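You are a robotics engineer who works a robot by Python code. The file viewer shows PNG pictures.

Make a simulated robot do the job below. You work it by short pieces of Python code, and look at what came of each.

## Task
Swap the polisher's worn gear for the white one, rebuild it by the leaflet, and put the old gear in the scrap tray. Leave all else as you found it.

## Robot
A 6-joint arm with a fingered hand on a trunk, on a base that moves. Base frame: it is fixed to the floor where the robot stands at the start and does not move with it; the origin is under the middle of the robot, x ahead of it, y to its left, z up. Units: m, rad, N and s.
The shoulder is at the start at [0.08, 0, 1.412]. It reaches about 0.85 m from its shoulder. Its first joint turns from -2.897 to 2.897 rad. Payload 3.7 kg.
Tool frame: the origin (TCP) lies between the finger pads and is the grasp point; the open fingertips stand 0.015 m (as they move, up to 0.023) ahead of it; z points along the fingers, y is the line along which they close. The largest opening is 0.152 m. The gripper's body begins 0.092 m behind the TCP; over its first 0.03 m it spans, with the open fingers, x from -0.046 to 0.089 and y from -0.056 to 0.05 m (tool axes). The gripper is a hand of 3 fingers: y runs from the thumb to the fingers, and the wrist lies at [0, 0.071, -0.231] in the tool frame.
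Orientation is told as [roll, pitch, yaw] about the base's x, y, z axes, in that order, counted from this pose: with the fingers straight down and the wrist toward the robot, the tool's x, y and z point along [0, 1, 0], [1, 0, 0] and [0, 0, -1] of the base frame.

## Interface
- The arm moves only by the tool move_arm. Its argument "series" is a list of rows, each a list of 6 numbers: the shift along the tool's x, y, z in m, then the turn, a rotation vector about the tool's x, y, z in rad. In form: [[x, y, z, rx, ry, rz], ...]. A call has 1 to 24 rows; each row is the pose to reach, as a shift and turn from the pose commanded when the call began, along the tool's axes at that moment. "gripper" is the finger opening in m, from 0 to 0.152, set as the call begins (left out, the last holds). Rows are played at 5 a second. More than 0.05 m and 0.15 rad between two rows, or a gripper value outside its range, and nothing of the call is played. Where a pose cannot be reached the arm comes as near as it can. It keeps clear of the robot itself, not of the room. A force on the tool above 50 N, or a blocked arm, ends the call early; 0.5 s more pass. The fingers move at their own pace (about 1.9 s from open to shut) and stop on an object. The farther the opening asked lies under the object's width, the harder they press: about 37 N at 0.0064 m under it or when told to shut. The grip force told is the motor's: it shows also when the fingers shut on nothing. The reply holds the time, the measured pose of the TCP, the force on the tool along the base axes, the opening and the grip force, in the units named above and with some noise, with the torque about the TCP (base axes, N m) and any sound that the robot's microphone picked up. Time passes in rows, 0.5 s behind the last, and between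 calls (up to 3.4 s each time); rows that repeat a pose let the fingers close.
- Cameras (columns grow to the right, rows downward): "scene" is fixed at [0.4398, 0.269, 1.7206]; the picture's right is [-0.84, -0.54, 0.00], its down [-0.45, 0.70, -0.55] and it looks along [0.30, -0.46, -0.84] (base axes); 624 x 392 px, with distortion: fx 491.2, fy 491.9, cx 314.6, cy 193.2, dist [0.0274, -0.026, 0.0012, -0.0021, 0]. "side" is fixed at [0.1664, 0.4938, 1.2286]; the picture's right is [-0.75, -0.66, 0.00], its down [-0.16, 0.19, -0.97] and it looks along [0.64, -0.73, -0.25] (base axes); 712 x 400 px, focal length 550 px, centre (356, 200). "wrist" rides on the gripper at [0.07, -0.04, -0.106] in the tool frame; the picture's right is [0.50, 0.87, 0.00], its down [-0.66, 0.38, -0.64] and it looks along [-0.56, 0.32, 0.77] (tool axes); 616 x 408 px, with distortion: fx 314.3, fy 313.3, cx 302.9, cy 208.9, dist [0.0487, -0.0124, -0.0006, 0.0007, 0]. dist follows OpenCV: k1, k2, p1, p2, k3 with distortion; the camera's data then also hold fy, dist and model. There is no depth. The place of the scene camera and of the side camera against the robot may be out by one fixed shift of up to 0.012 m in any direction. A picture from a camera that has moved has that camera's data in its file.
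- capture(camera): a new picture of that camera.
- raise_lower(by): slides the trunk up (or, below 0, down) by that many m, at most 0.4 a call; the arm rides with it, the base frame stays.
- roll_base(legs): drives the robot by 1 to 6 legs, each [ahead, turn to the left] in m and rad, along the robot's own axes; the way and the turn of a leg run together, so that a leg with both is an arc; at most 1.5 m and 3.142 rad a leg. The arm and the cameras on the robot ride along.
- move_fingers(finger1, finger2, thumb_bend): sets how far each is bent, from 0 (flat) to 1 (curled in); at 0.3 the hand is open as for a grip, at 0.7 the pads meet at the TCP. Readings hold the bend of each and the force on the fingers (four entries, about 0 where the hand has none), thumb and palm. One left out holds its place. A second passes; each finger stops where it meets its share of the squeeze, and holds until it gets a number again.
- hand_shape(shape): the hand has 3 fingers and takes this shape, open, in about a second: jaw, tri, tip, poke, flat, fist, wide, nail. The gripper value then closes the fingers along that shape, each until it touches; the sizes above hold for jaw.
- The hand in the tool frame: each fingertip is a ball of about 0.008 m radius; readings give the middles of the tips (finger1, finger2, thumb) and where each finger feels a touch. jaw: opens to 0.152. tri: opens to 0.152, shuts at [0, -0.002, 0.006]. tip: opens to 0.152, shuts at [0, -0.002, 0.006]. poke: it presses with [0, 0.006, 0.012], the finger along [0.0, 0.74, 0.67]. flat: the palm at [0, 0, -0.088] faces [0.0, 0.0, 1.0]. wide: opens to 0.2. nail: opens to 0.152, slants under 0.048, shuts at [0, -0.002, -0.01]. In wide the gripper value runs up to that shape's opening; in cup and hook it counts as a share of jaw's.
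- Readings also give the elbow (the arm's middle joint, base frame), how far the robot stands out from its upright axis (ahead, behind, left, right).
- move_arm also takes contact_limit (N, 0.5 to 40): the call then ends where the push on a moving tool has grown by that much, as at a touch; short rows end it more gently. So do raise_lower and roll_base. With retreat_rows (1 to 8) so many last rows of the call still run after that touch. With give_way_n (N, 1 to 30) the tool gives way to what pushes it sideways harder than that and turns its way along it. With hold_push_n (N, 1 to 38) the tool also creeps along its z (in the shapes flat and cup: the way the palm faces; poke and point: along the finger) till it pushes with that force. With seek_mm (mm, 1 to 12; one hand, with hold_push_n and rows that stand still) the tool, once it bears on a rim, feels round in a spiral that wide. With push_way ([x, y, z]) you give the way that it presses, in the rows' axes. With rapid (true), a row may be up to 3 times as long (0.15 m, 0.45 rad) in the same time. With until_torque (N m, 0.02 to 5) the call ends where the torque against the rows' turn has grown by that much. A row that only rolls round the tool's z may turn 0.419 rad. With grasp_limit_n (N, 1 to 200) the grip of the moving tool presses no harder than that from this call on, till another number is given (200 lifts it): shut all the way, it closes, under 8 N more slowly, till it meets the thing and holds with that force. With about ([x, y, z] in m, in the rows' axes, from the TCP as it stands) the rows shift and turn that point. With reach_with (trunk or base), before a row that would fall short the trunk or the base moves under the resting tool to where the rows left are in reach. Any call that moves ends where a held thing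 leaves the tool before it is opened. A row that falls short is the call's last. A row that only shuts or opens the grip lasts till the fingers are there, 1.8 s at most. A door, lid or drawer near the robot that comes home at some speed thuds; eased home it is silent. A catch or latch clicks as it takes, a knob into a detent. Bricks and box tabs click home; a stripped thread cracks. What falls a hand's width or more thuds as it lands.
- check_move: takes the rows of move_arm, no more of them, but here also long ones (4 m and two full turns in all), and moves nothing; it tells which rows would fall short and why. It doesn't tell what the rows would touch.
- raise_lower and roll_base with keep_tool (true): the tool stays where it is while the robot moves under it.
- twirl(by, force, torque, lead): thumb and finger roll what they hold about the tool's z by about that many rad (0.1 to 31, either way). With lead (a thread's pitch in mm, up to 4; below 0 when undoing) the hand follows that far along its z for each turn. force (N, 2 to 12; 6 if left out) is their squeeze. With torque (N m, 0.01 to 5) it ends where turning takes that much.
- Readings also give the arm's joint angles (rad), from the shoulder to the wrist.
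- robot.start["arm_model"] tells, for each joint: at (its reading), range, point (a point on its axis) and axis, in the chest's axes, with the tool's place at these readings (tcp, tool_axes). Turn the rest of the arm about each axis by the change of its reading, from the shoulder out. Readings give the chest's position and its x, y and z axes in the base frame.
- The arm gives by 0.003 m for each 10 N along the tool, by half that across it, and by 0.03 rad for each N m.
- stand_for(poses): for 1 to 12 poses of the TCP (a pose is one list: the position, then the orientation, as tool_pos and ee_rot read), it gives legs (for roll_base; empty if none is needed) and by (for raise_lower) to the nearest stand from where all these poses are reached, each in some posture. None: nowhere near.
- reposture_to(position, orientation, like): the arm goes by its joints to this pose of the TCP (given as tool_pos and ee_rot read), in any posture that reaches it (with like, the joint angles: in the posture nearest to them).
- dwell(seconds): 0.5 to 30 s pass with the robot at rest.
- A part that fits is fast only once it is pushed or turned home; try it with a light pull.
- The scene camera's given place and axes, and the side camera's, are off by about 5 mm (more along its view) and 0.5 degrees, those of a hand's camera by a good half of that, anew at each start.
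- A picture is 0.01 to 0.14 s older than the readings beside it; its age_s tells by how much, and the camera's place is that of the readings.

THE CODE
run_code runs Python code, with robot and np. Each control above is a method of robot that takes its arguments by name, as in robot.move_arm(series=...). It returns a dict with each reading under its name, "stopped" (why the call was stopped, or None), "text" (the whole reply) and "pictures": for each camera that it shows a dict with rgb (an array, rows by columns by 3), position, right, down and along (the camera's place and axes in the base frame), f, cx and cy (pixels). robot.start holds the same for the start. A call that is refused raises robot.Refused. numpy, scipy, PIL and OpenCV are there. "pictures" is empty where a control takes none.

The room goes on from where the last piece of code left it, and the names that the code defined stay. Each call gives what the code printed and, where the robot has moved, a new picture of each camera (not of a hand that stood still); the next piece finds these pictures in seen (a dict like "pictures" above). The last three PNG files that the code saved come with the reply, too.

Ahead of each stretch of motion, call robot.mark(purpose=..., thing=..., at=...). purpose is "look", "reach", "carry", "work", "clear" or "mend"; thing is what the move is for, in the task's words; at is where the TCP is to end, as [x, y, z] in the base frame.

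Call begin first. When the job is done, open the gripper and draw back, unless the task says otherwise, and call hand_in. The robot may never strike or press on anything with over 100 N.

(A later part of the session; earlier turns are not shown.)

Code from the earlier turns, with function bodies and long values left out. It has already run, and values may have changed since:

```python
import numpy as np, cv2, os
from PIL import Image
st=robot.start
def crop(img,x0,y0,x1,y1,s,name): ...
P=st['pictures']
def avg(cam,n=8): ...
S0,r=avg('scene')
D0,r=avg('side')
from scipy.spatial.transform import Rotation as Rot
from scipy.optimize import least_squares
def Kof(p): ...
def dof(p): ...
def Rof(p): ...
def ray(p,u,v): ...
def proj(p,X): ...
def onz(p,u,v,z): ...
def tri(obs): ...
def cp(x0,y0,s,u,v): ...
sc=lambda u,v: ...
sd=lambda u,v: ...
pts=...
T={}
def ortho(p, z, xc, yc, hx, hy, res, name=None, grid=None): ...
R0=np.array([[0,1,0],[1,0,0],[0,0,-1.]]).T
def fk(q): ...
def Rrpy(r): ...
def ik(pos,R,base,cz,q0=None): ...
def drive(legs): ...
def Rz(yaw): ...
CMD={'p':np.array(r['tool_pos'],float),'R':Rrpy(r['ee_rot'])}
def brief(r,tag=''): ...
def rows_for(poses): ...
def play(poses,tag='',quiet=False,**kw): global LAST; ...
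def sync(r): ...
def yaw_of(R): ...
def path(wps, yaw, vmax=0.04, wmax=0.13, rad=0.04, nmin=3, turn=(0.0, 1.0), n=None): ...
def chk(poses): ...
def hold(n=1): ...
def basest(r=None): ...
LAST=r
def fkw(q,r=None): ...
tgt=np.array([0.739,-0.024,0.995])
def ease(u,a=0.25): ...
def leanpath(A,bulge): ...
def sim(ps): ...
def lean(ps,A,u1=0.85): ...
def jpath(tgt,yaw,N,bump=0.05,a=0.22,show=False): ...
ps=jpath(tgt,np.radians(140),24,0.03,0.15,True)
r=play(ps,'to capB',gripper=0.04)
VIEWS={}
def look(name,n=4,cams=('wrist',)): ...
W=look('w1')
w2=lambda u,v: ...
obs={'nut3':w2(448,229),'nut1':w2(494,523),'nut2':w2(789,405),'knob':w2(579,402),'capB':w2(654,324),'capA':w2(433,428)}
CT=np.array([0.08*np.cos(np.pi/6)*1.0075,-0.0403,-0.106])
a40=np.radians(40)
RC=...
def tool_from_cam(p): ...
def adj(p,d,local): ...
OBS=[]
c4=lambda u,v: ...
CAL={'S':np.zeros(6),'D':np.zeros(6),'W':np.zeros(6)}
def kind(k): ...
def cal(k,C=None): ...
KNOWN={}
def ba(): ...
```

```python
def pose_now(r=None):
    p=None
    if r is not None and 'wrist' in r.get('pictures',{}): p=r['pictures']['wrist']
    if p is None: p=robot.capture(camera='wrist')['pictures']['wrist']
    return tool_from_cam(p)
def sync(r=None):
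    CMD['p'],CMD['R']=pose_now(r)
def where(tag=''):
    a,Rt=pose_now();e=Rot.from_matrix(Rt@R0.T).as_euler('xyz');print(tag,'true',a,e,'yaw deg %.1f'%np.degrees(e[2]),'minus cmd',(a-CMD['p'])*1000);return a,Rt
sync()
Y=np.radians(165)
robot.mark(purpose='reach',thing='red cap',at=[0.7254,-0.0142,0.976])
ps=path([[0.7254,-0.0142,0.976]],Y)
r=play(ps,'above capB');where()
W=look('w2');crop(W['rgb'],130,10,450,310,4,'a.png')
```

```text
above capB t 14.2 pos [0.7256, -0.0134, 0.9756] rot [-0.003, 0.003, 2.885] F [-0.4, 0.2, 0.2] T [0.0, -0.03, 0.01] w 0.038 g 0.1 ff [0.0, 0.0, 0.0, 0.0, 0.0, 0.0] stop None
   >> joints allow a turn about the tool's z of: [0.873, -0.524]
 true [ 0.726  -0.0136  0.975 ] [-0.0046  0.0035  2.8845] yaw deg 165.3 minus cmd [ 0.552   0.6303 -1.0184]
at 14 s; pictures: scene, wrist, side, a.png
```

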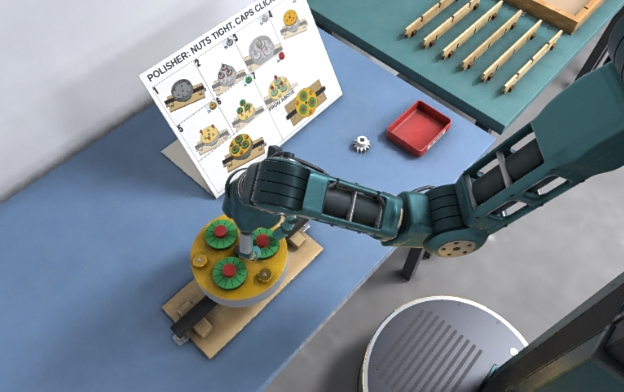

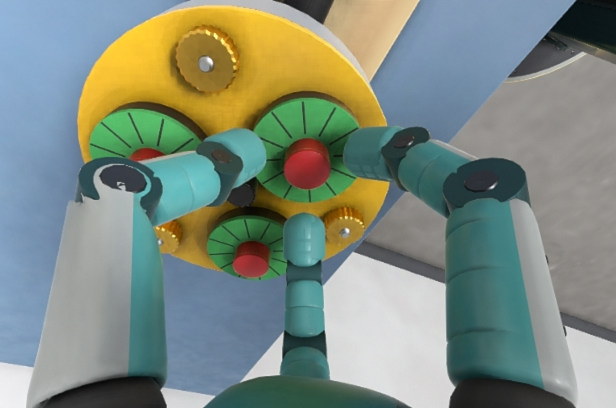

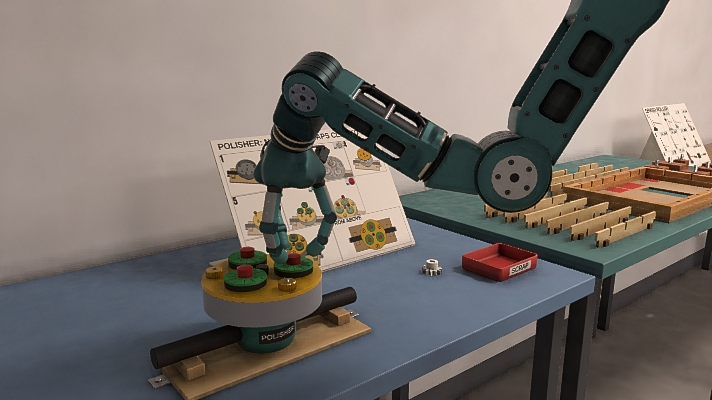

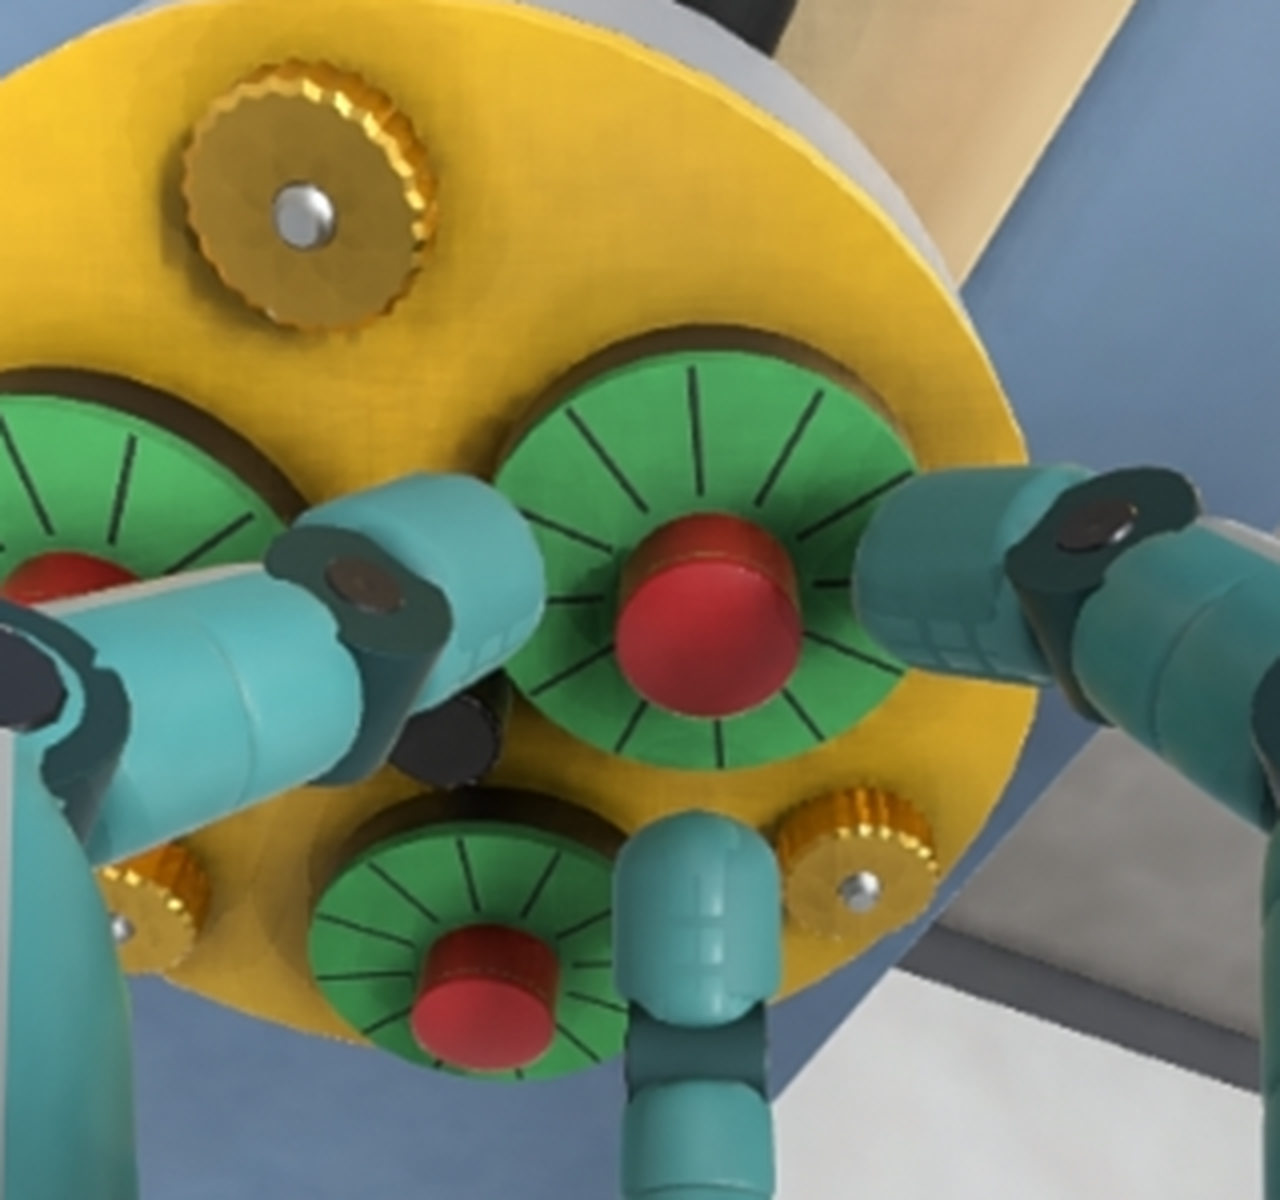

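```python
c4=lambda u,v: cp(130,10,4,u,v)
for k,uv in {'nut3':c4(304,216),'nut1':c4(116,930),'nut2':c4(859,891),'knob':c4(444,736),'capB':c4(709,637),'capC':c4(483,1018)}.items(): OBS.append(('w2',k,*uv,0.5))
ba()
def overlay(view,circles,box,s,name,spheres=(),lines=()):
    p=cal(view) if isinstance(view,str) else view
    x0,y0,x1,y1=box;im=np.array(Image.fromarray(p['rgb'][y0:y1,x0:x1]).resize(((x1-x0)*s,(y1-y0)*s),Image.LANCZOS))
    th=np.linspace(0,2*np.pi,72,endpoint=False)
    def dr(X,col):
        for u,v in proj(p,X): cv2.circle(im,(int(round((u-x0+.5)*s-.5)),int(round((v-y0+.5)*s-.5))),1,col,-1)
    for c in circles: dr(np.c_[c[0]+c[3]*np.cos(th),c[1]+c[3]*np.sin(th),np.full(72,c[2])],(255,255,255) if len(c)<5 else c[4])
    for c,rr in spheres:
        d=c-p['position'];d/=np.linalg.norm(d);a=np.cross(d,[0,0,1]);a/=np.linalg.norm(a);bb=np.cross(d,a)
        dr(c+rr*(np.outer(np.cos(th),a)+np.outer(np.sin(th),bb)),(255,0,255))
    for a,bb in lines: dr(np.linspace(a,bb,30),(0,255,255))
    Image.fromarray(im).save(name)
a,Rt=pose_now();tips=[(a+Rt@np.array(t),0.008) for t in LAST['fingertips']]
cB=T['capB']
overlay('w2',[(*cB,0.011),(cB[0],cB[1],cB[2]-0.012,0.011),(cB[0],cB[1],cB[2]-0.012,0.029),(*T['capC'],0.011)],(200,70,420,290),5,'a.png',tips)
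```

```text
{'S': array([-0.0055,  0.0018,  0.0006,  0.0056, -0.0024,  0.0024]), 'D': array([-0.0035, -0.0005, -0.0009, -0.0027, -0.0018, -0.0042]), 'W': array([-0.0002, -0.0022, -0.0015, -0.0015,  0.0001,  0.0006])} cost 10.369119078625394 Wsig [0.0009 0.0021 0.0023 0.0041 0.0036 0.0037]
 board_f [0.7161 0.1753 0.8192] [0.0019 0.0023 0.0046]
 board_r [ 0.6605 -0.1161  0.8206] [0.0017 0.0021 0.0051]
    capA [0.7989 0.0098 0.9539] [0.0011 0.001  0.0037]
    capB [ 0.725  -0.016   0.9542] [0.0007 0.0008 0.0037]
    capC [0.7396 0.0601 0.9542] [0.0008 0.0014 0.0035]
    gear [ 0.7304 -0.3947  0.8352] [0.0028 0.0054 0.0062]
    knob [0.7541 0.0183 0.9404] [0.0007 0.0011 0.0037]
   leafR [ 0.8536 -0.5127  0.8137] [0.0047 0.008  0.0074]
  leafTL [ 1.0665 -0.12    1.0789] [0.0053 0.0028 0.0044]
    nut1 [0.798  0.0696 0.9417] [0.001  0.0015 0.0037]
    nut2 [0.6875 0.0305 0.9413] [0.0009 0.0012 0.0036]
    nut3 [ 0.7771 -0.046   0.9406] [0.0008 0.0007 0.0039]
   tray1 [ 0.6015 -0.438   0.8368] [0.0028 0.0056 0.0062]
   tray2 [ 0.6946 -0.4519  0.839 ] [0.0029 0.0061 0.0063]
   tray3 [ 0.6731 -0.5712  0.8404] [0.0033 0.0079 0.0069]
   tray4 [ 0.581  -0.5575  0.8388] [0.0031 0.0073 0.0067]
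large [('D0', 'knob', [2.8, -0.1])]
at 14 s; pictures: a.png
```

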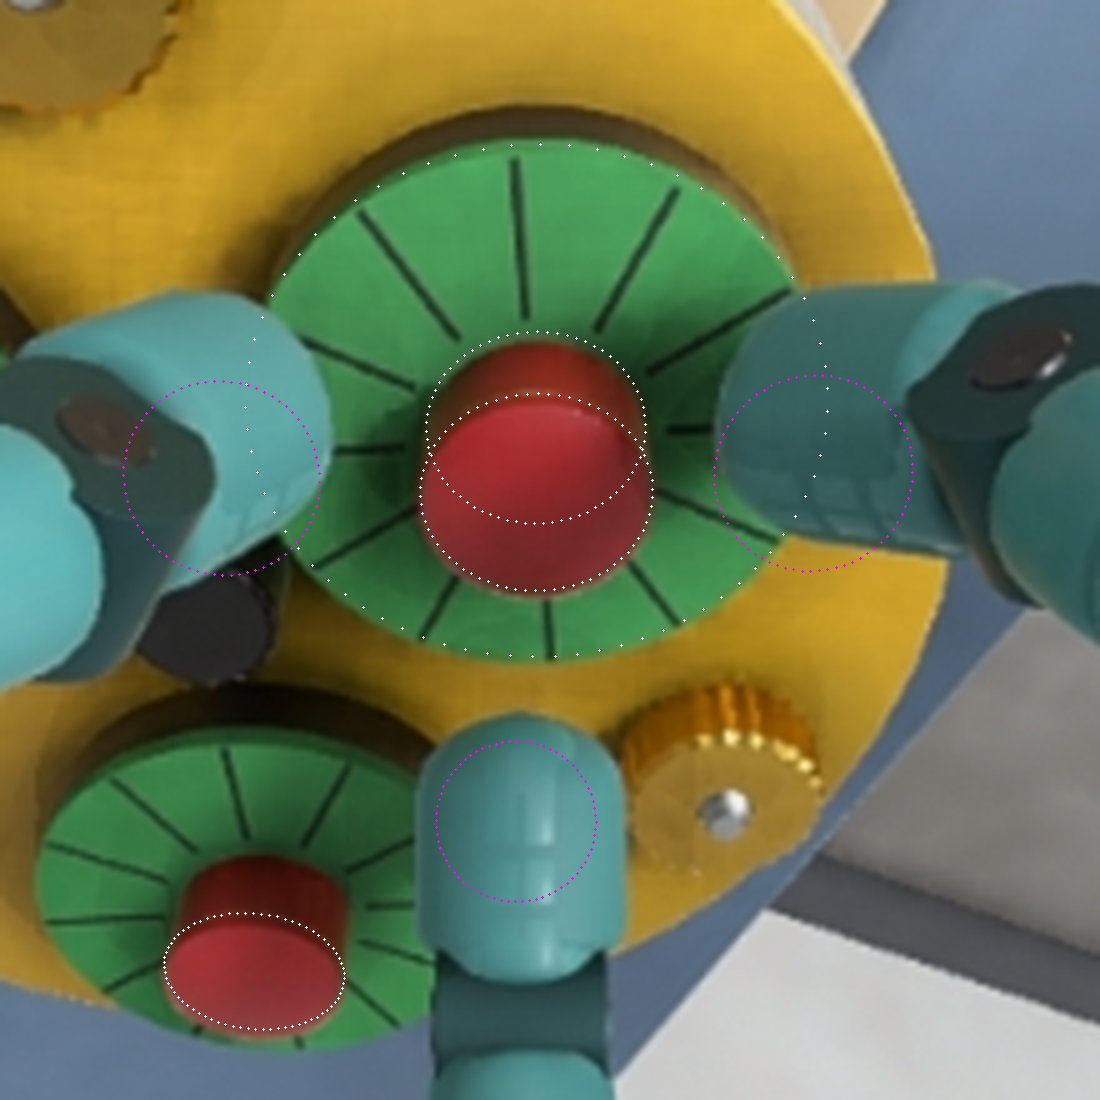

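```python
def line(p1,steps,R=None):
    R=CMD['R'] if R is None else R
    return [(np.array(p,float),R) for p in p1]
sync()
xy=T['capB'][:2]
zs=[0.971,0.967,0.964]+list(np.arange(0.963,0.9495,-0.001))
robot.mark(purpose='reach',thing='red cap',at=[xy[0],xy[1],0.957])
r=play([(np.r_[xy,z],Rz(Y)) for z in zs],'touch pad',gripper=0.032,contact_limit=2.5);where();print(r['fingertips'])
W=look('w3');crop(W['rgb'],200,90,420,310,5,'a.png')
```

```text
touch pad t 15.3 pos [0.7256, -0.0169, 0.9701] rot [0.003, -0.004, 2.877] F [-0.8, -0.8, -0.6] T [-0.01, 0.03, -0.01] w 0.0317 g 0.1 ff [0.0, 0.1, 0.0, 0.0, 0.0, 0.0] stop stopped in row 3: the force on the tool changed by as much as was asked; the commanded pose now lies on the row's line, as far along as the tool got
   >> joints allow a turn about the tool's z of: [0.873, -0.524]
   >> stopped in row 3: the force on the tool changed by as much as was asked; the commanded pose now lies on the row's line, as far along as the tool got
 true [ 0.7247 -0.0154  0.9693] [ 0.0015 -0.0049  2.8745] yaw deg 164.7 minus cmd [0. 0. 0.]
[[0.0218, 0.0119, 0.0076], [-0.0238, 0.0143, 0.0078], [0.0007, -0.0241, 0.0058]]
at 15 s; pictures: scene, wrist, side, a.png
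```

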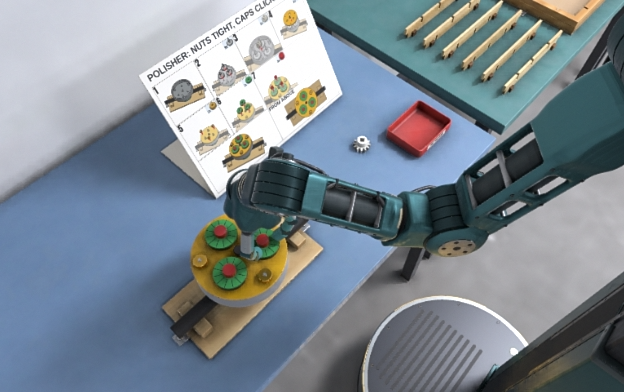

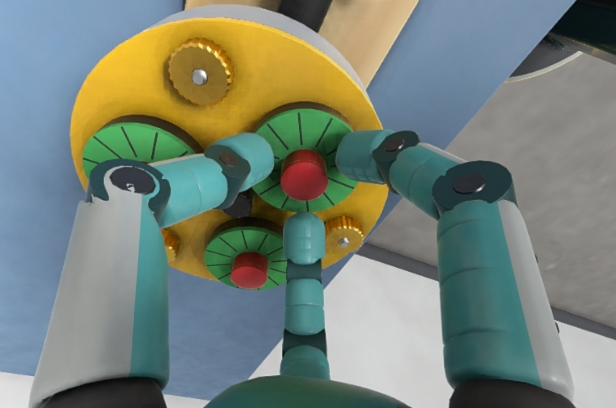

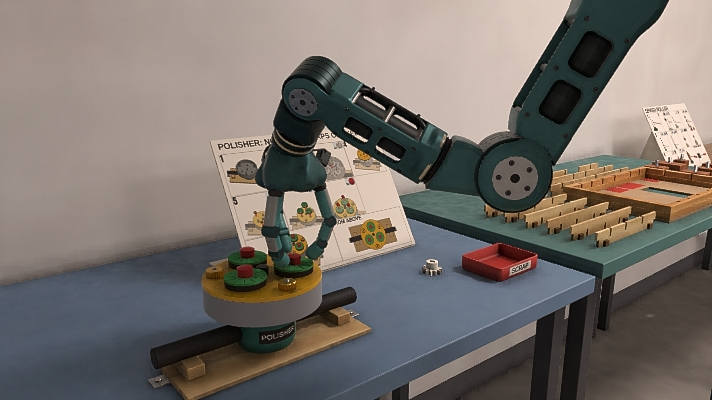

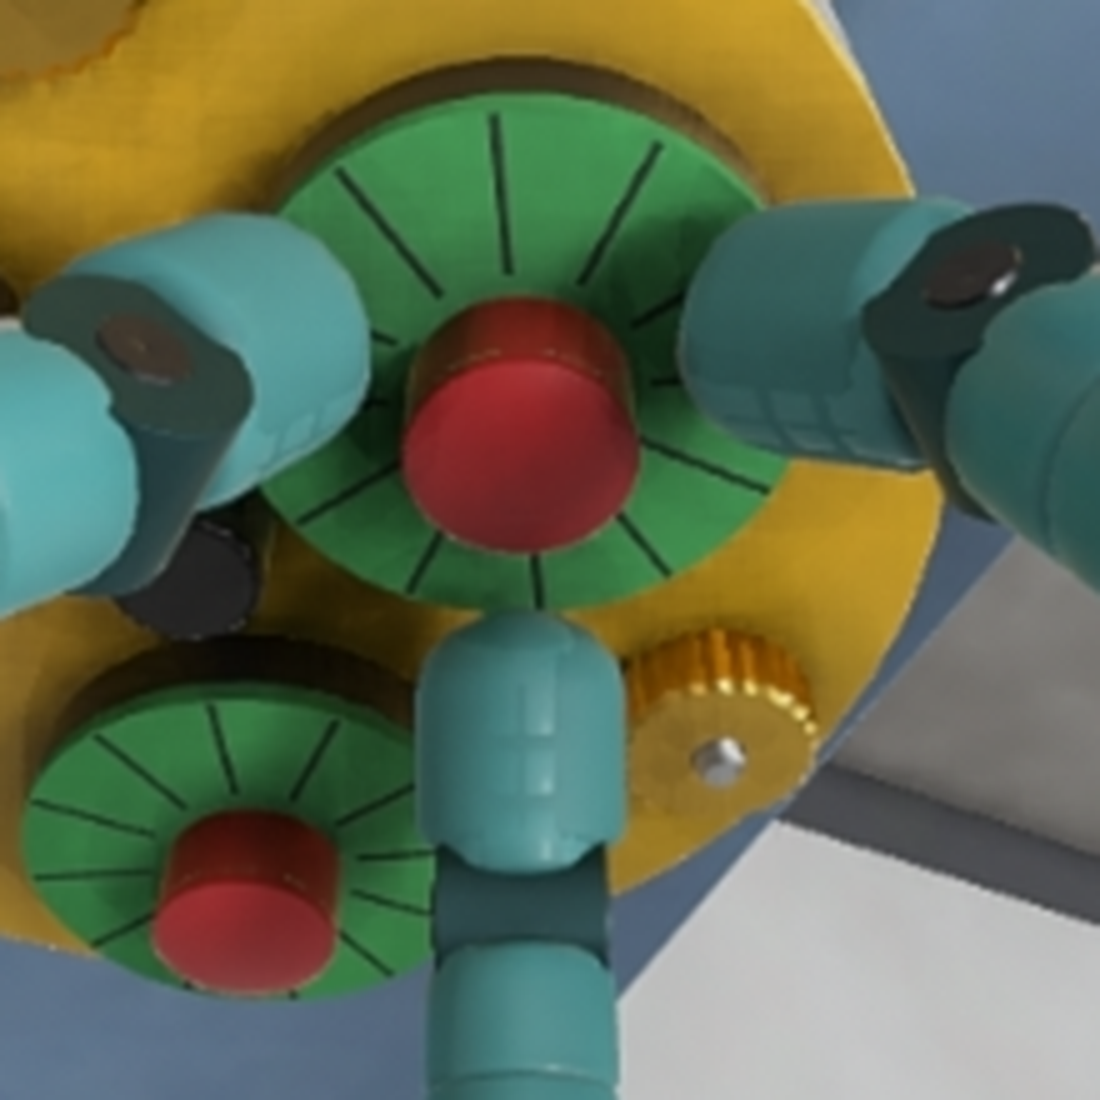

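```python
zs=[0.966,0.964]+list(np.arange(0.963,0.9495,-0.001))
r=play([(np.r_[xy,z],Rz(Y)) for z in zs],'touch pad',contact_limit=4);where();print(r['fingertips'])
W=look('w3');crop(W['rgb'],200,90,420,310,5,'a.png')
```

```text
touch pad t 17.3 pos [0.7254, -0.0166, 0.9641] rot [-0.005, 0.001, 2.886] F [-1.2, -0.2, 1.6] T [0.0, 0.02, -0.01] w 0.032 g 0.1 ff [0.6, 0.8, 0.0, 0.0, 0.1, 0.0] stop stopped in row 7: the force on the tool changed by as much as was asked; the commanded pose now lies on the row's line, as far along as the tool got
   >> touch: [[0.0219, 0.0081, 0.0156], [-0.0195, 0.0113, 0.0153], -]
   >> joints allow a turn about the tool's z of: [0.873, -0.524]
   >> stopped in row 7: the force on the tool changed by as much as was asked; the commanded pose now lies on the row's line, as far along as the tool got
 true [ 0.7245 -0.0164  0.9631] [-0.0048 -0.      2.8843] yaw deg 165.3 minus cmd [0. 0. 0.]
[[0.0216, 0.0115, 0.0058], [-0.0211, 0.0119, 0.006], [0.0, -0.0253, 0.0064]]
at 17 s; pictures: scene, wrist, side, a.png
```

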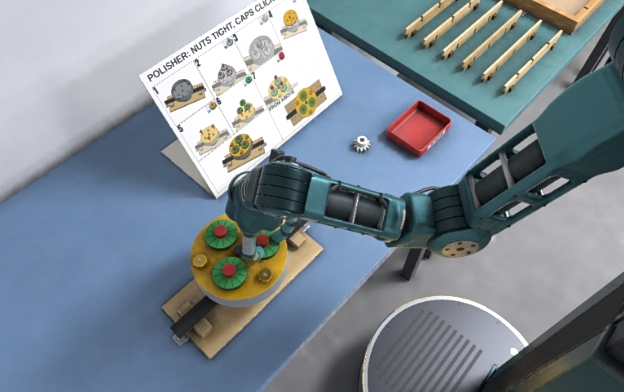

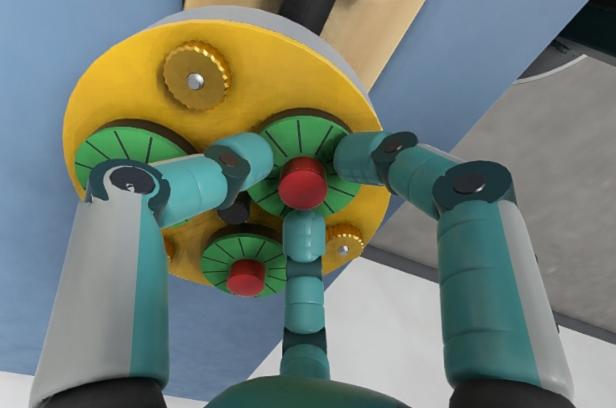

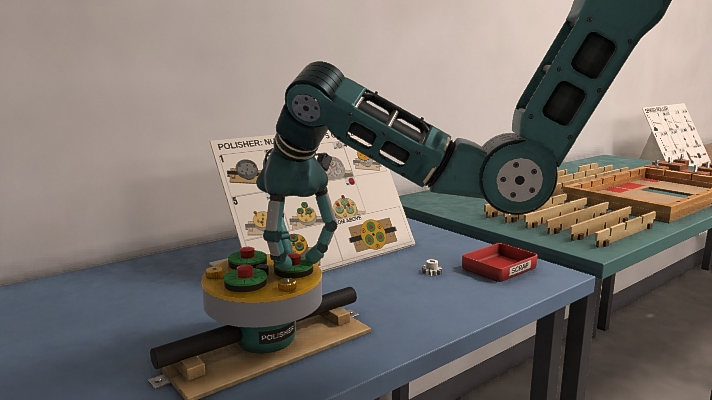

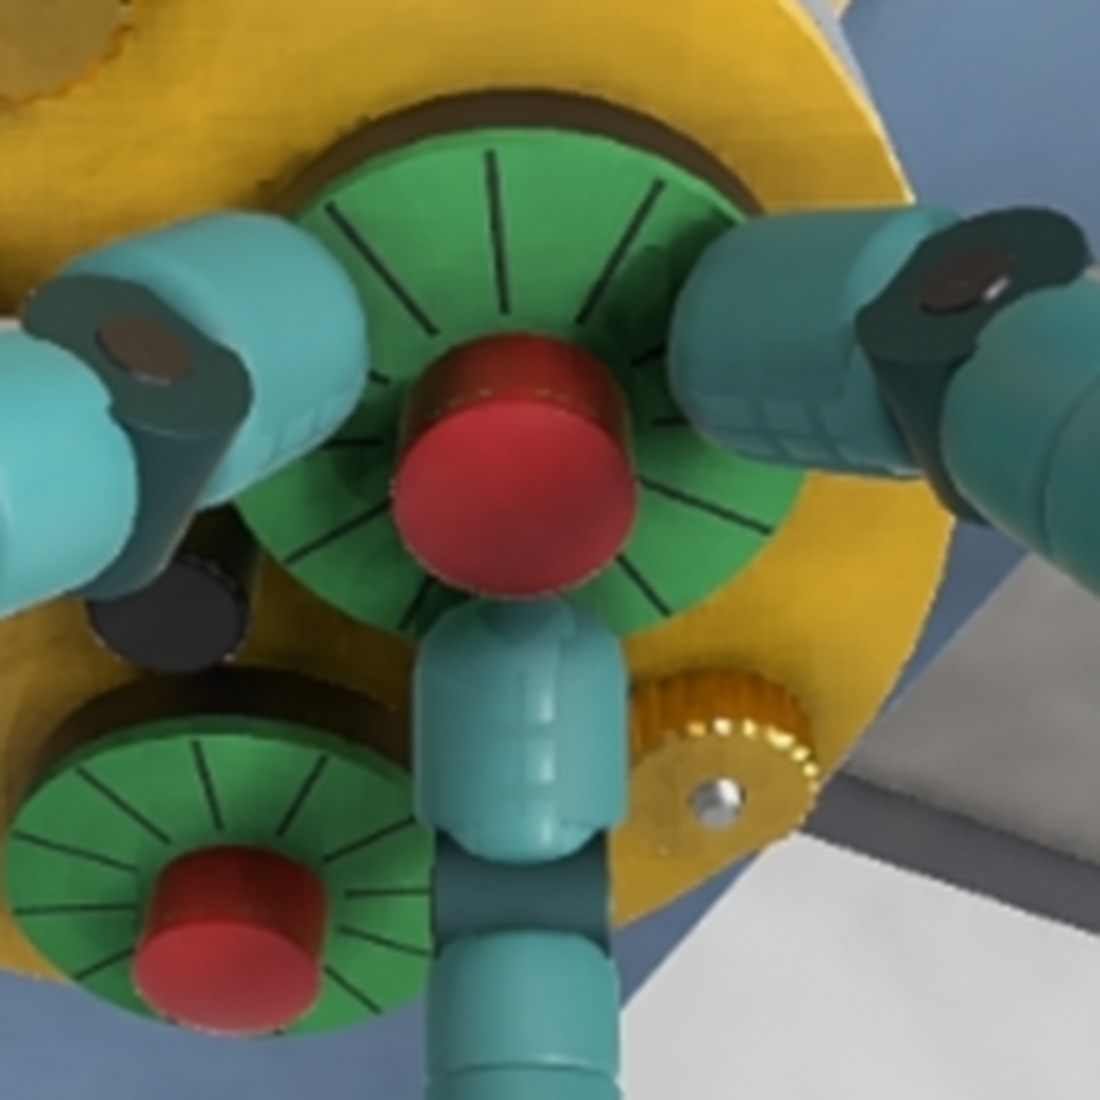

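```python
c5=lambda u,v: cp(200,90,5,u,v)
for k,uv in {'nut2':c5(716,803),'knob':c5(169,612),'capB':c5(515,498),'capC':c5(227,976)}.items(): OBS.append(('w3',k,*uv,0.5))
KNOWN['capB']=(np.array([0.725,-0.016,0.9596]),np.array([1,1,0.0008]))
ba()
robot.mark(purpose='reach',thing='red cap',at=[xy[0],xy[1],0.9635])
r=play([(np.r_[T['capB'][:2],0.9635],Rz(Y))]*3,'grip cap',gripper=0.0,grasp_limit_n=25);where();print(r['fingertips'])
W=look('w4');crop(W['rgb'],200,90,420,310,5,'a.png')
```

```text
{'S': array([ 0.    , -0.0024, -0.0019,  0.0075, -0.0049,  0.0033]), 'D': array([ 0.0031, -0.006 , -0.001 , -0.0056, -0.003 , -0.003 ]), 'W': array([ 0.    , -0.0005, -0.0027,  0.0006,  0.0002,  0.0006])} cost 17.6671819067035 Wsig [0.0008 0.001  0.0015 0.0037 0.0036 0.0037]
 board_f [0.7155 0.1722 0.8258] [0.0018 0.0021 0.0024]
 board_r [ 0.6603 -0.1155  0.828 ] [0.0017 0.0021 0.0026]
    capA [0.7975 0.0086 0.9589] [0.001  0.0009 0.0012]
    capB [ 0.7249 -0.017   0.9595] [0.0007 0.0007 0.0008]
    capC [0.739  0.0584 0.9594] [0.0008 0.0013 0.0011]
    gear [ 0.7287 -0.3898  0.8436] [0.0028 0.0051 0.004 ]
    knob [0.7533 0.0168 0.9458] [0.0007 0.001  0.0012]
   leafR [ 0.8495 -0.5052  0.8233] [0.0045 0.0075 0.0053]
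  leafTL [ 1.0609 -0.1189  1.0834] [0.0049 0.0028 0.0028]
    nut1 [0.7968 0.0675 0.9465] [0.0009 0.0013 0.0012]
    nut2 [0.6881 0.0291 0.9464] [0.0009 0.001  0.0011]
    nut3 [ 0.7759 -0.0464  0.9462] [0.0007 0.0006 0.0013]
   tray1 [ 0.6017 -0.4328  0.8451] [0.0028 0.0053 0.004 ]
   tray2 [ 0.6934 -0.4462  0.8476] [0.0029 0.0057 0.0042]
   tray3 [ 0.672  -0.5635  0.8494] [0.0034 0.0074 0.0049]
   tray4 [ 0.5813 -0.5505  0.8475] [0.0032 0.0069 0.0047]
large [('D0', 'knob', [3.0, -0.2]), ('w2', 'capC', [0.7, 2.7])]
grip cap t 18.3 pos [0.7255, -0.0165, 0.9642] rot [0.009, 0.002, 2.875] F [-1.9, -1.2, 2.7] T [0.01, 0.01, -0.02] w 0.0253 g 21.5 ff [2.4, 1.7, 0.0, 0.1, 0.0, 0.1] stop None
   >> mean force: [-0.35, 0.45, 2.97]
   >> touch: [[0.0094, 0.0063, 0.0089], [-0.015, 0.0071, 0.0097], -]
   >> joints allow a turn about the tool's z of: [0.873, -0.524]
 true [ 0.7251 -0.0184  0.965 ] [0.0082 0.0029 2.8749] yaw deg 164.7 minus cmd [ 0.1413 -1.3978  1.5128]
[[0.0136, 0.0081, 0.0064], [-0.0184, 0.0107, 0.0057], [0.0002, -0.0239, 0.006]]
at 18 s; pictures: scene, wrist, side, a.png
```

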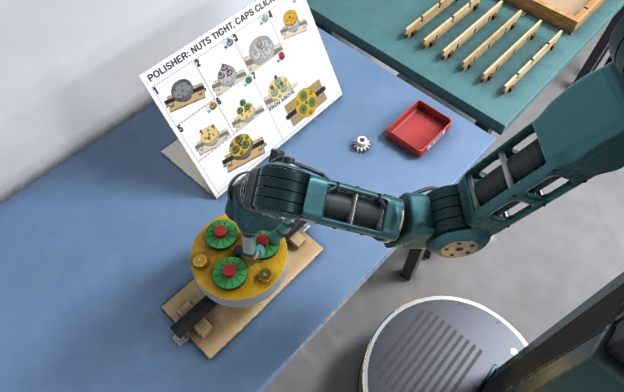

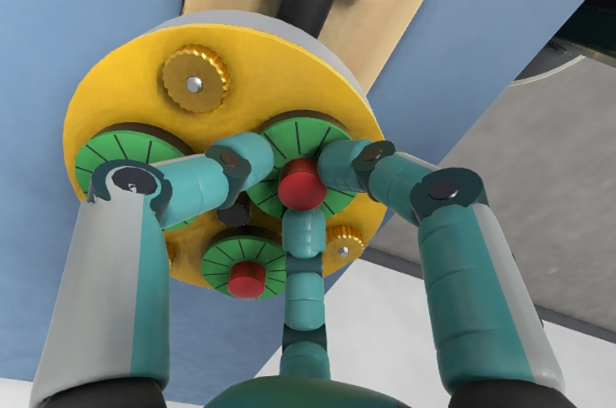

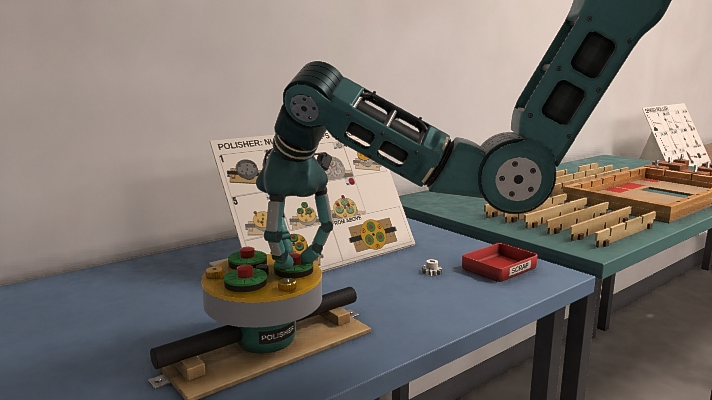

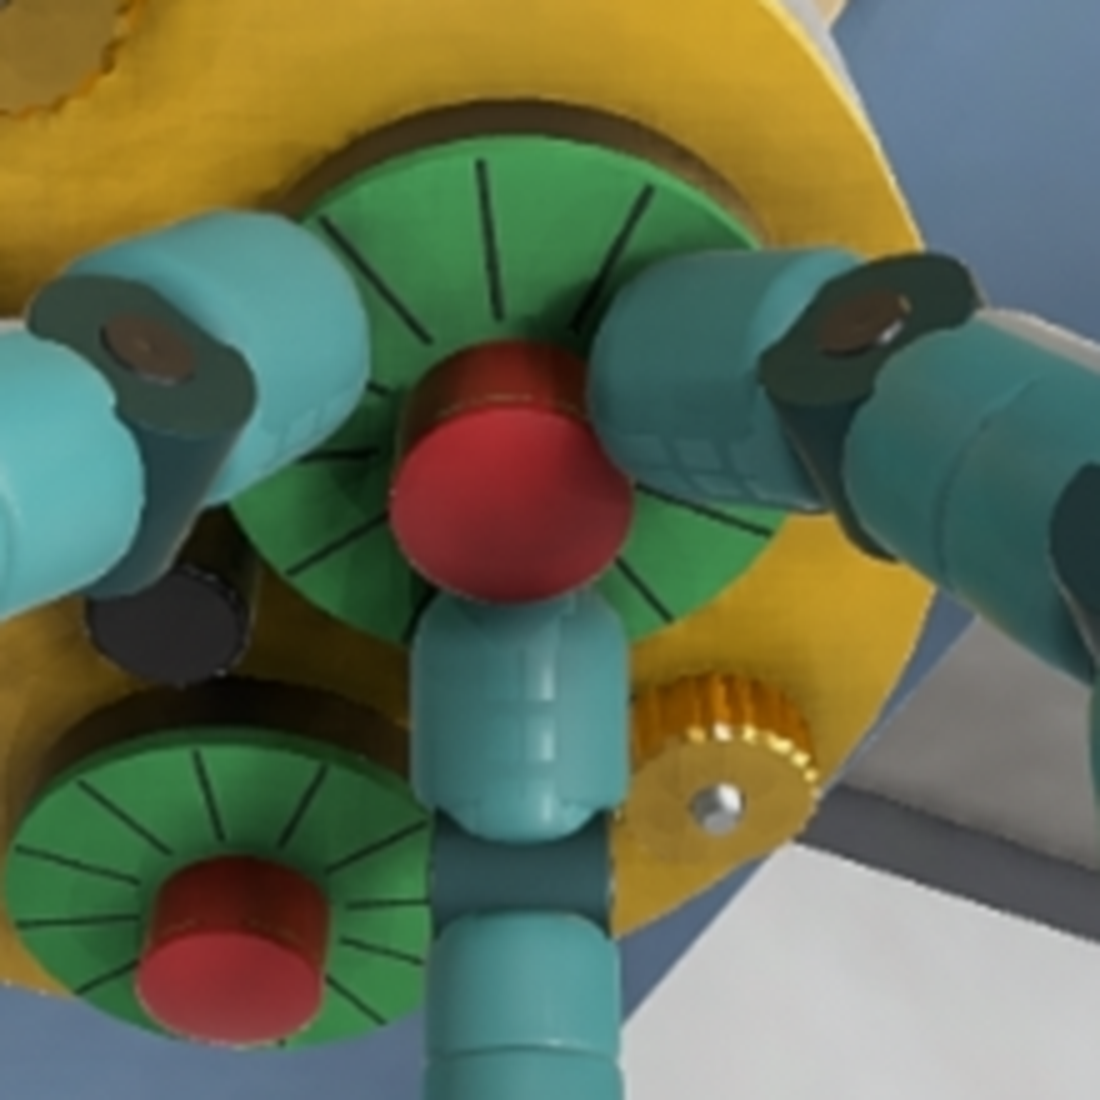

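```python
r=play(hold(4),'grip cap');where();print(r['fingertips'],r['bend'])
W=look('w4');crop(W['rgb'],200,90,420,310,5,'a.png')
```

```text
grip cap t 19.2 pos [0.7231, -0.0178, 0.9612] rot [0.008, 0.0, 2.874] F [-2.7, 0.5, -0.2] T [0.04, 0.02, -0.01] w 0.0253 g 24.8 ff [19.1, 23.7, 0.0, 0.0, 18.0, 0.0] stop None
   >> mean force: [-2.67, -0.24, 0.17]
   >> touch: [[0.0069, 0.003, 0.0042], [-0.0122, 0.0058, 0.0049], [-0.0007, -0.0124, 0.0036]]
   >> joints allow a turn about the tool's z of: [0.873, -0.524]
 true [ 0.7247 -0.0177  0.9617] [ 0.0068 -0.0003  2.8759] yaw deg 164.8 minus cmd [-0.2233 -0.6809 -1.7597]
[[0.0108, 0.0058, 0.0039], [-0.015, 0.0089, 0.005], [0.0003, -0.0165, 0.0028]] [0.69, 0.66, 0.63]
at 19 s; pictures: scene, wrist, side, a.png
```

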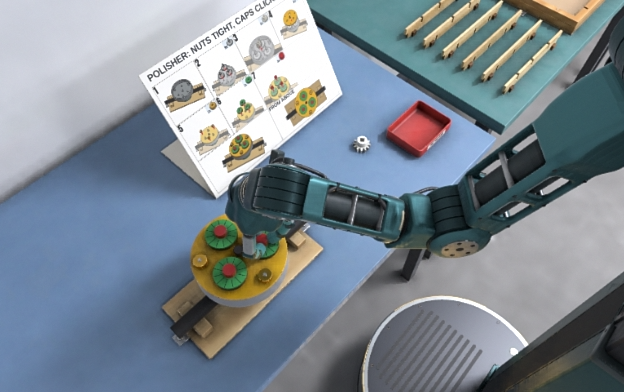

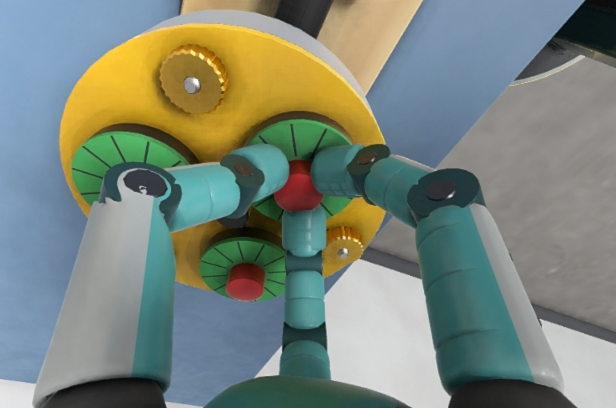

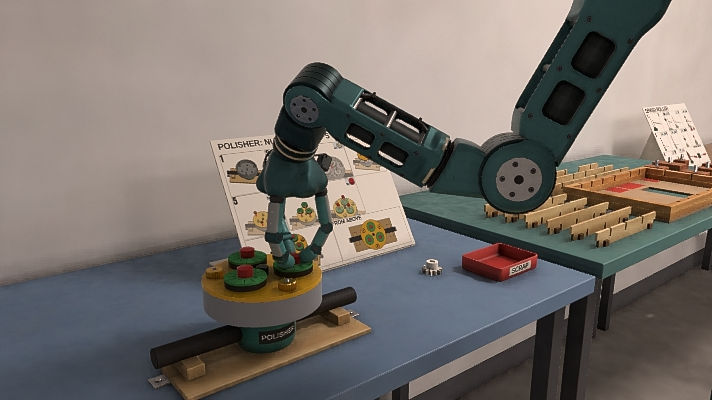

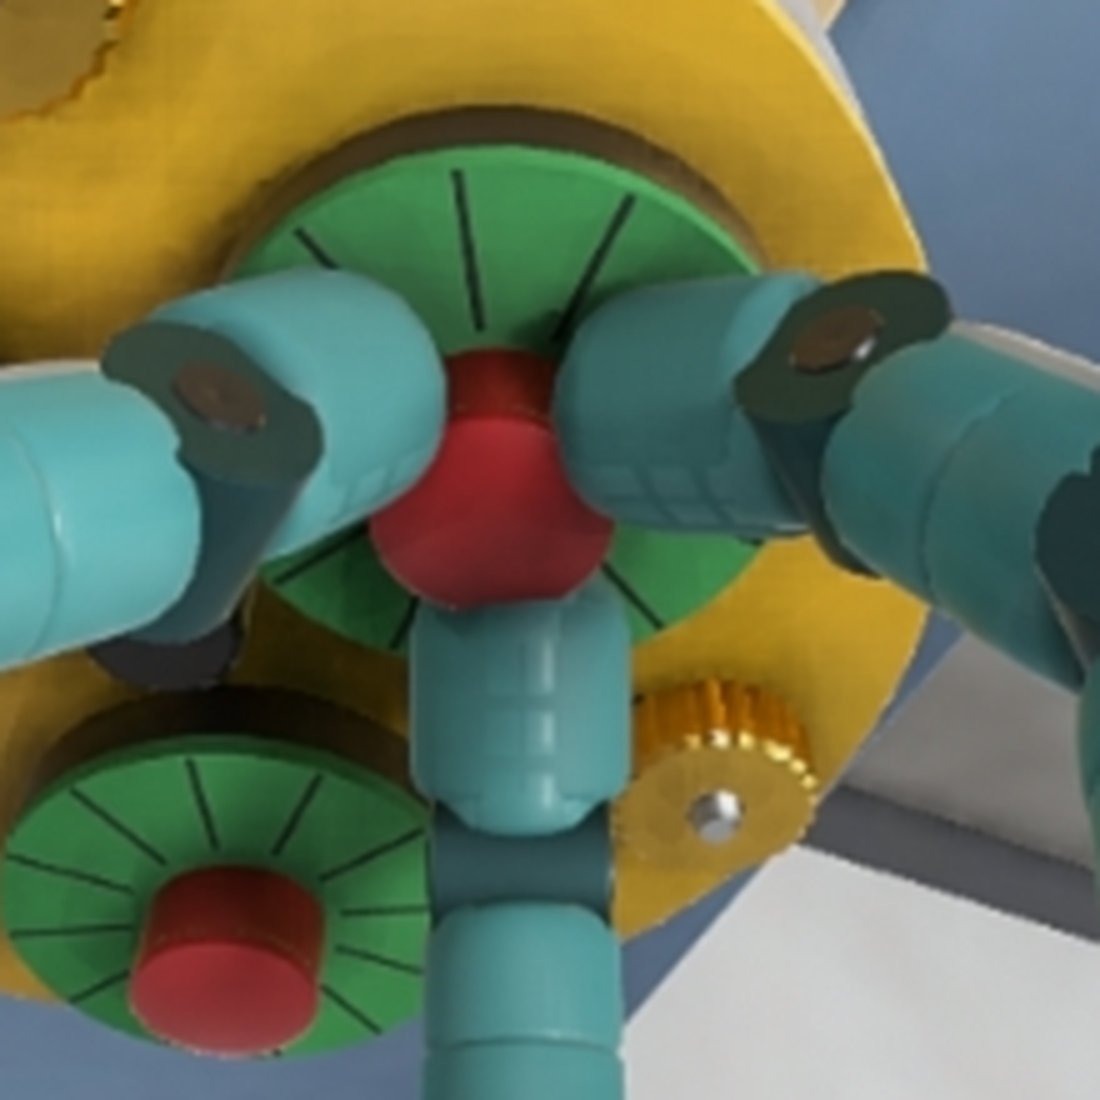

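```python
def circ3(P3):
    P3=np.array(P3)[:,:2];A=2*(P3[1:]-P3[0]);bb=(P3[1:]**2).sum(1)-(P3[0]**2).sum();c=np.linalg.solve(A,bb);return c,np.linalg.norm(P3[0]-c)
print(circ3(r['fingertips']),circ3(r['touch']))
p0=CMD['p'].copy()
robot.mark(purpose='work',thing='red cap',at=[p0[0],p0[1],0.992])
zs=p0[2]+np.array([0.001,0.0025,0.0045,0.007,0.010,0.013,0.017,0.021,0.025,0.028])
r=play([(np.r_[p0[:2],z],Rz(Y)) for z in zs],'pull cap');where();print(r['fingertips'])
W=look('w5');crop(W['rgb'],200,70,420,290,5,'a.png')
```

```text
(array([-0.0031, -0.0013]), np.float64(0.015621435088297917)) (array([-0.0035, -0.0014]), np.float64(0.011313673376145774))
pull cap t 21.5 pos [0.7253, -0.0166, 0.9924] rot [0.009, 0.004, 2.878] F [-0.3, -0.5, 0.1] T [-0.02, -0.01, 0.02] w 0.0233 g 25.1 ff [17.9, 19.6, 0.0, 0.0, 19.4, 0.1] stop None
   >> touch: [[0.0059, 0.0032, 0.003], [-0.0105, 0.0052, 0.0033], [0.0001, -0.0131, 0.0026]]
   >> joints allow a turn about the tool's z of: [0.698, -0.524]
   >> heard: pop
 true [ 0.7259 -0.0182  0.9918] [0.0083 0.0038 2.8749] yaw deg 164.7 minus cmd [ 0.9324 -1.2318  0.2709]
[[0.0079, 0.0037, 0.0028], [-0.0122, 0.0066, 0.0026], [0.0003, -0.0159, 0.0031]]
at 22 s; pictures: scene, wrist, side, a.png
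```

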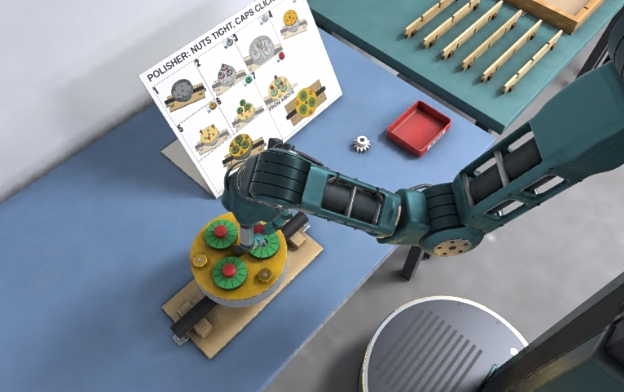

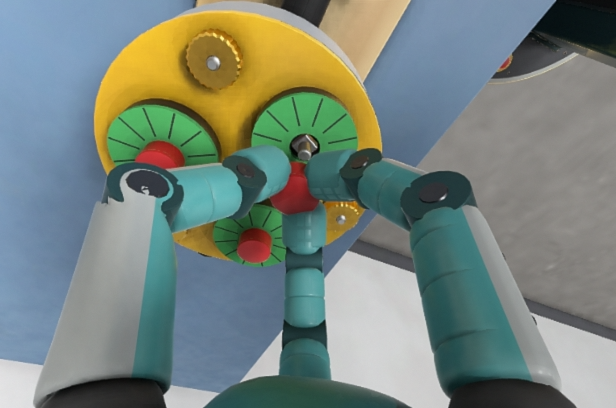

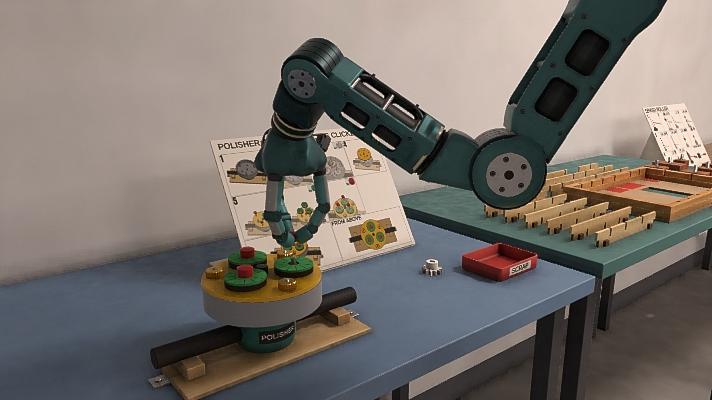

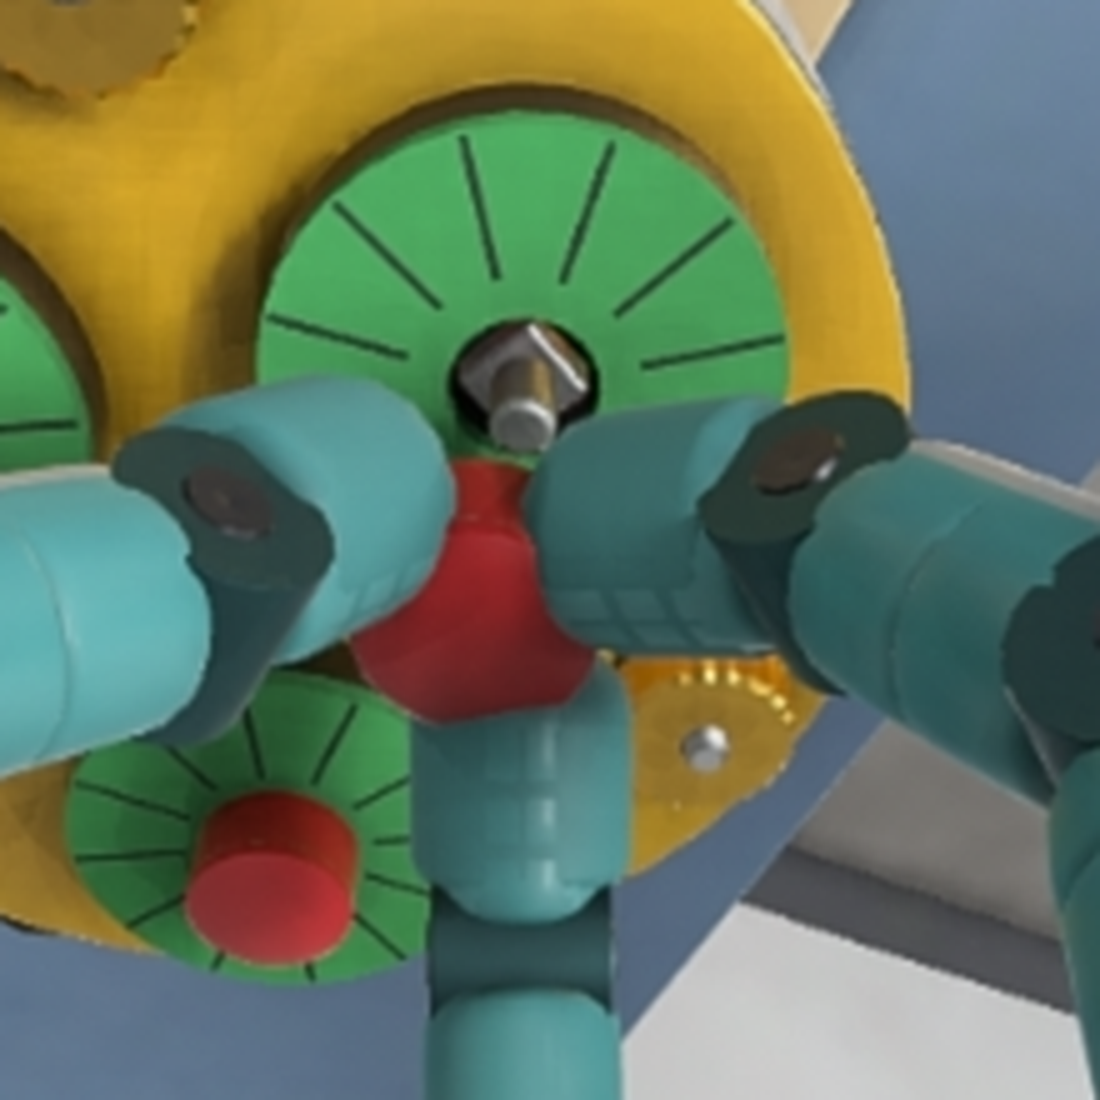

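```python
def tab(n,s): return np.array([0.581+0.988*n+0.152*s,-0.152*n+0.988*s])
SPOT={'capB':tab(0.118,-0.315),'capA':tab(0.118,-0.368),'capC':tab(0.06,-0.385),
      'padB':tab(0.047,-0.305),'padA':tab(0.047,-0.217),'padC':tab(0.047,-0.129),
      'nut1':tab(0.12,-0.262),'nut2':tab(0.12,-0.21),'nut3':tab(0.12,-0.158),'lid':tab(0.245,-0.235)}
print(SPOT)
c5=lambda u,v: cp(200,70,5,u,v)
for k,uv in {'nut2':c5(706,749),'capC':c5(270,908),'pinB':c5(519,427)}.items(): OBS.append(('w5',k,*uv,0.5))
OBS.pop()
YT=np.radians(125)
sp=SPOT['capB']
ps=path([[0.70,-0.14,0.992],[sp[0],sp[1],0.93],[sp[0],sp[1],0.848]],YT,rad=0.06);Q,es=sim(ps)
if max(es)<0.001:
    robot.mark(purpose='carry',thing='red cap',at=[sp[0],sp[1],0.834])
    r=play(ps,'carry capB');where()
    look('w6',cams=('wrist','scene','side'))
    ortho(cal('w6_scene'),0.82,0.75,-0.2,0.22,0.4,0.0007,'a.png',0.05)
```

```text
{'capB': array([ 0.6497, -0.3292]), 'capA': array([ 0.6416, -0.3815]), 'capC': array([ 0.5818, -0.3895]), 'padB': array([ 0.5811, -0.3085]), 'padA': array([ 0.5945, -0.2215]), 'padC': array([ 0.6078, -0.1346]), 'nut1': array([ 0.6597, -0.2771]), 'nut2': array([ 0.6676, -0.2257]), 'nut3': array([ 0.6755, -0.1743]), 'lid': array([ 0.7873, -0.2694])}
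n 14 err 0.0 q6min -1.71 q7 -2.56 -2.32 elbow 1.8 step 0.04 0.069
carry capB t 24.8 pos [0.6496, -0.329, 0.8485] rot [0.003, 0.004, 2.18] F [-0.3, 0.2, -0.1] T [-0.02, -0.04, -0.01] w 0.023 g 25.0 ff [17.0, 20.2, 0.0, 0.1, 21.5, 0.0] stop None
   >> touch: [[0.0051, 0.0027, 0.003], [-0.0102, 0.0052, 0.0031], [0.0006, -0.0139, 0.0019]]
   >> joints allow a turn about the tool's z of: [1.222, -0.524]
 true [ 0.6501 -0.3295  0.8486] [0.0053 0.0027 2.1793] yaw deg 124.9 minus cmd [ 0.4382 -0.3357  0.6231]
at 25 s; pictures: scene, wrist, side, a.png
```

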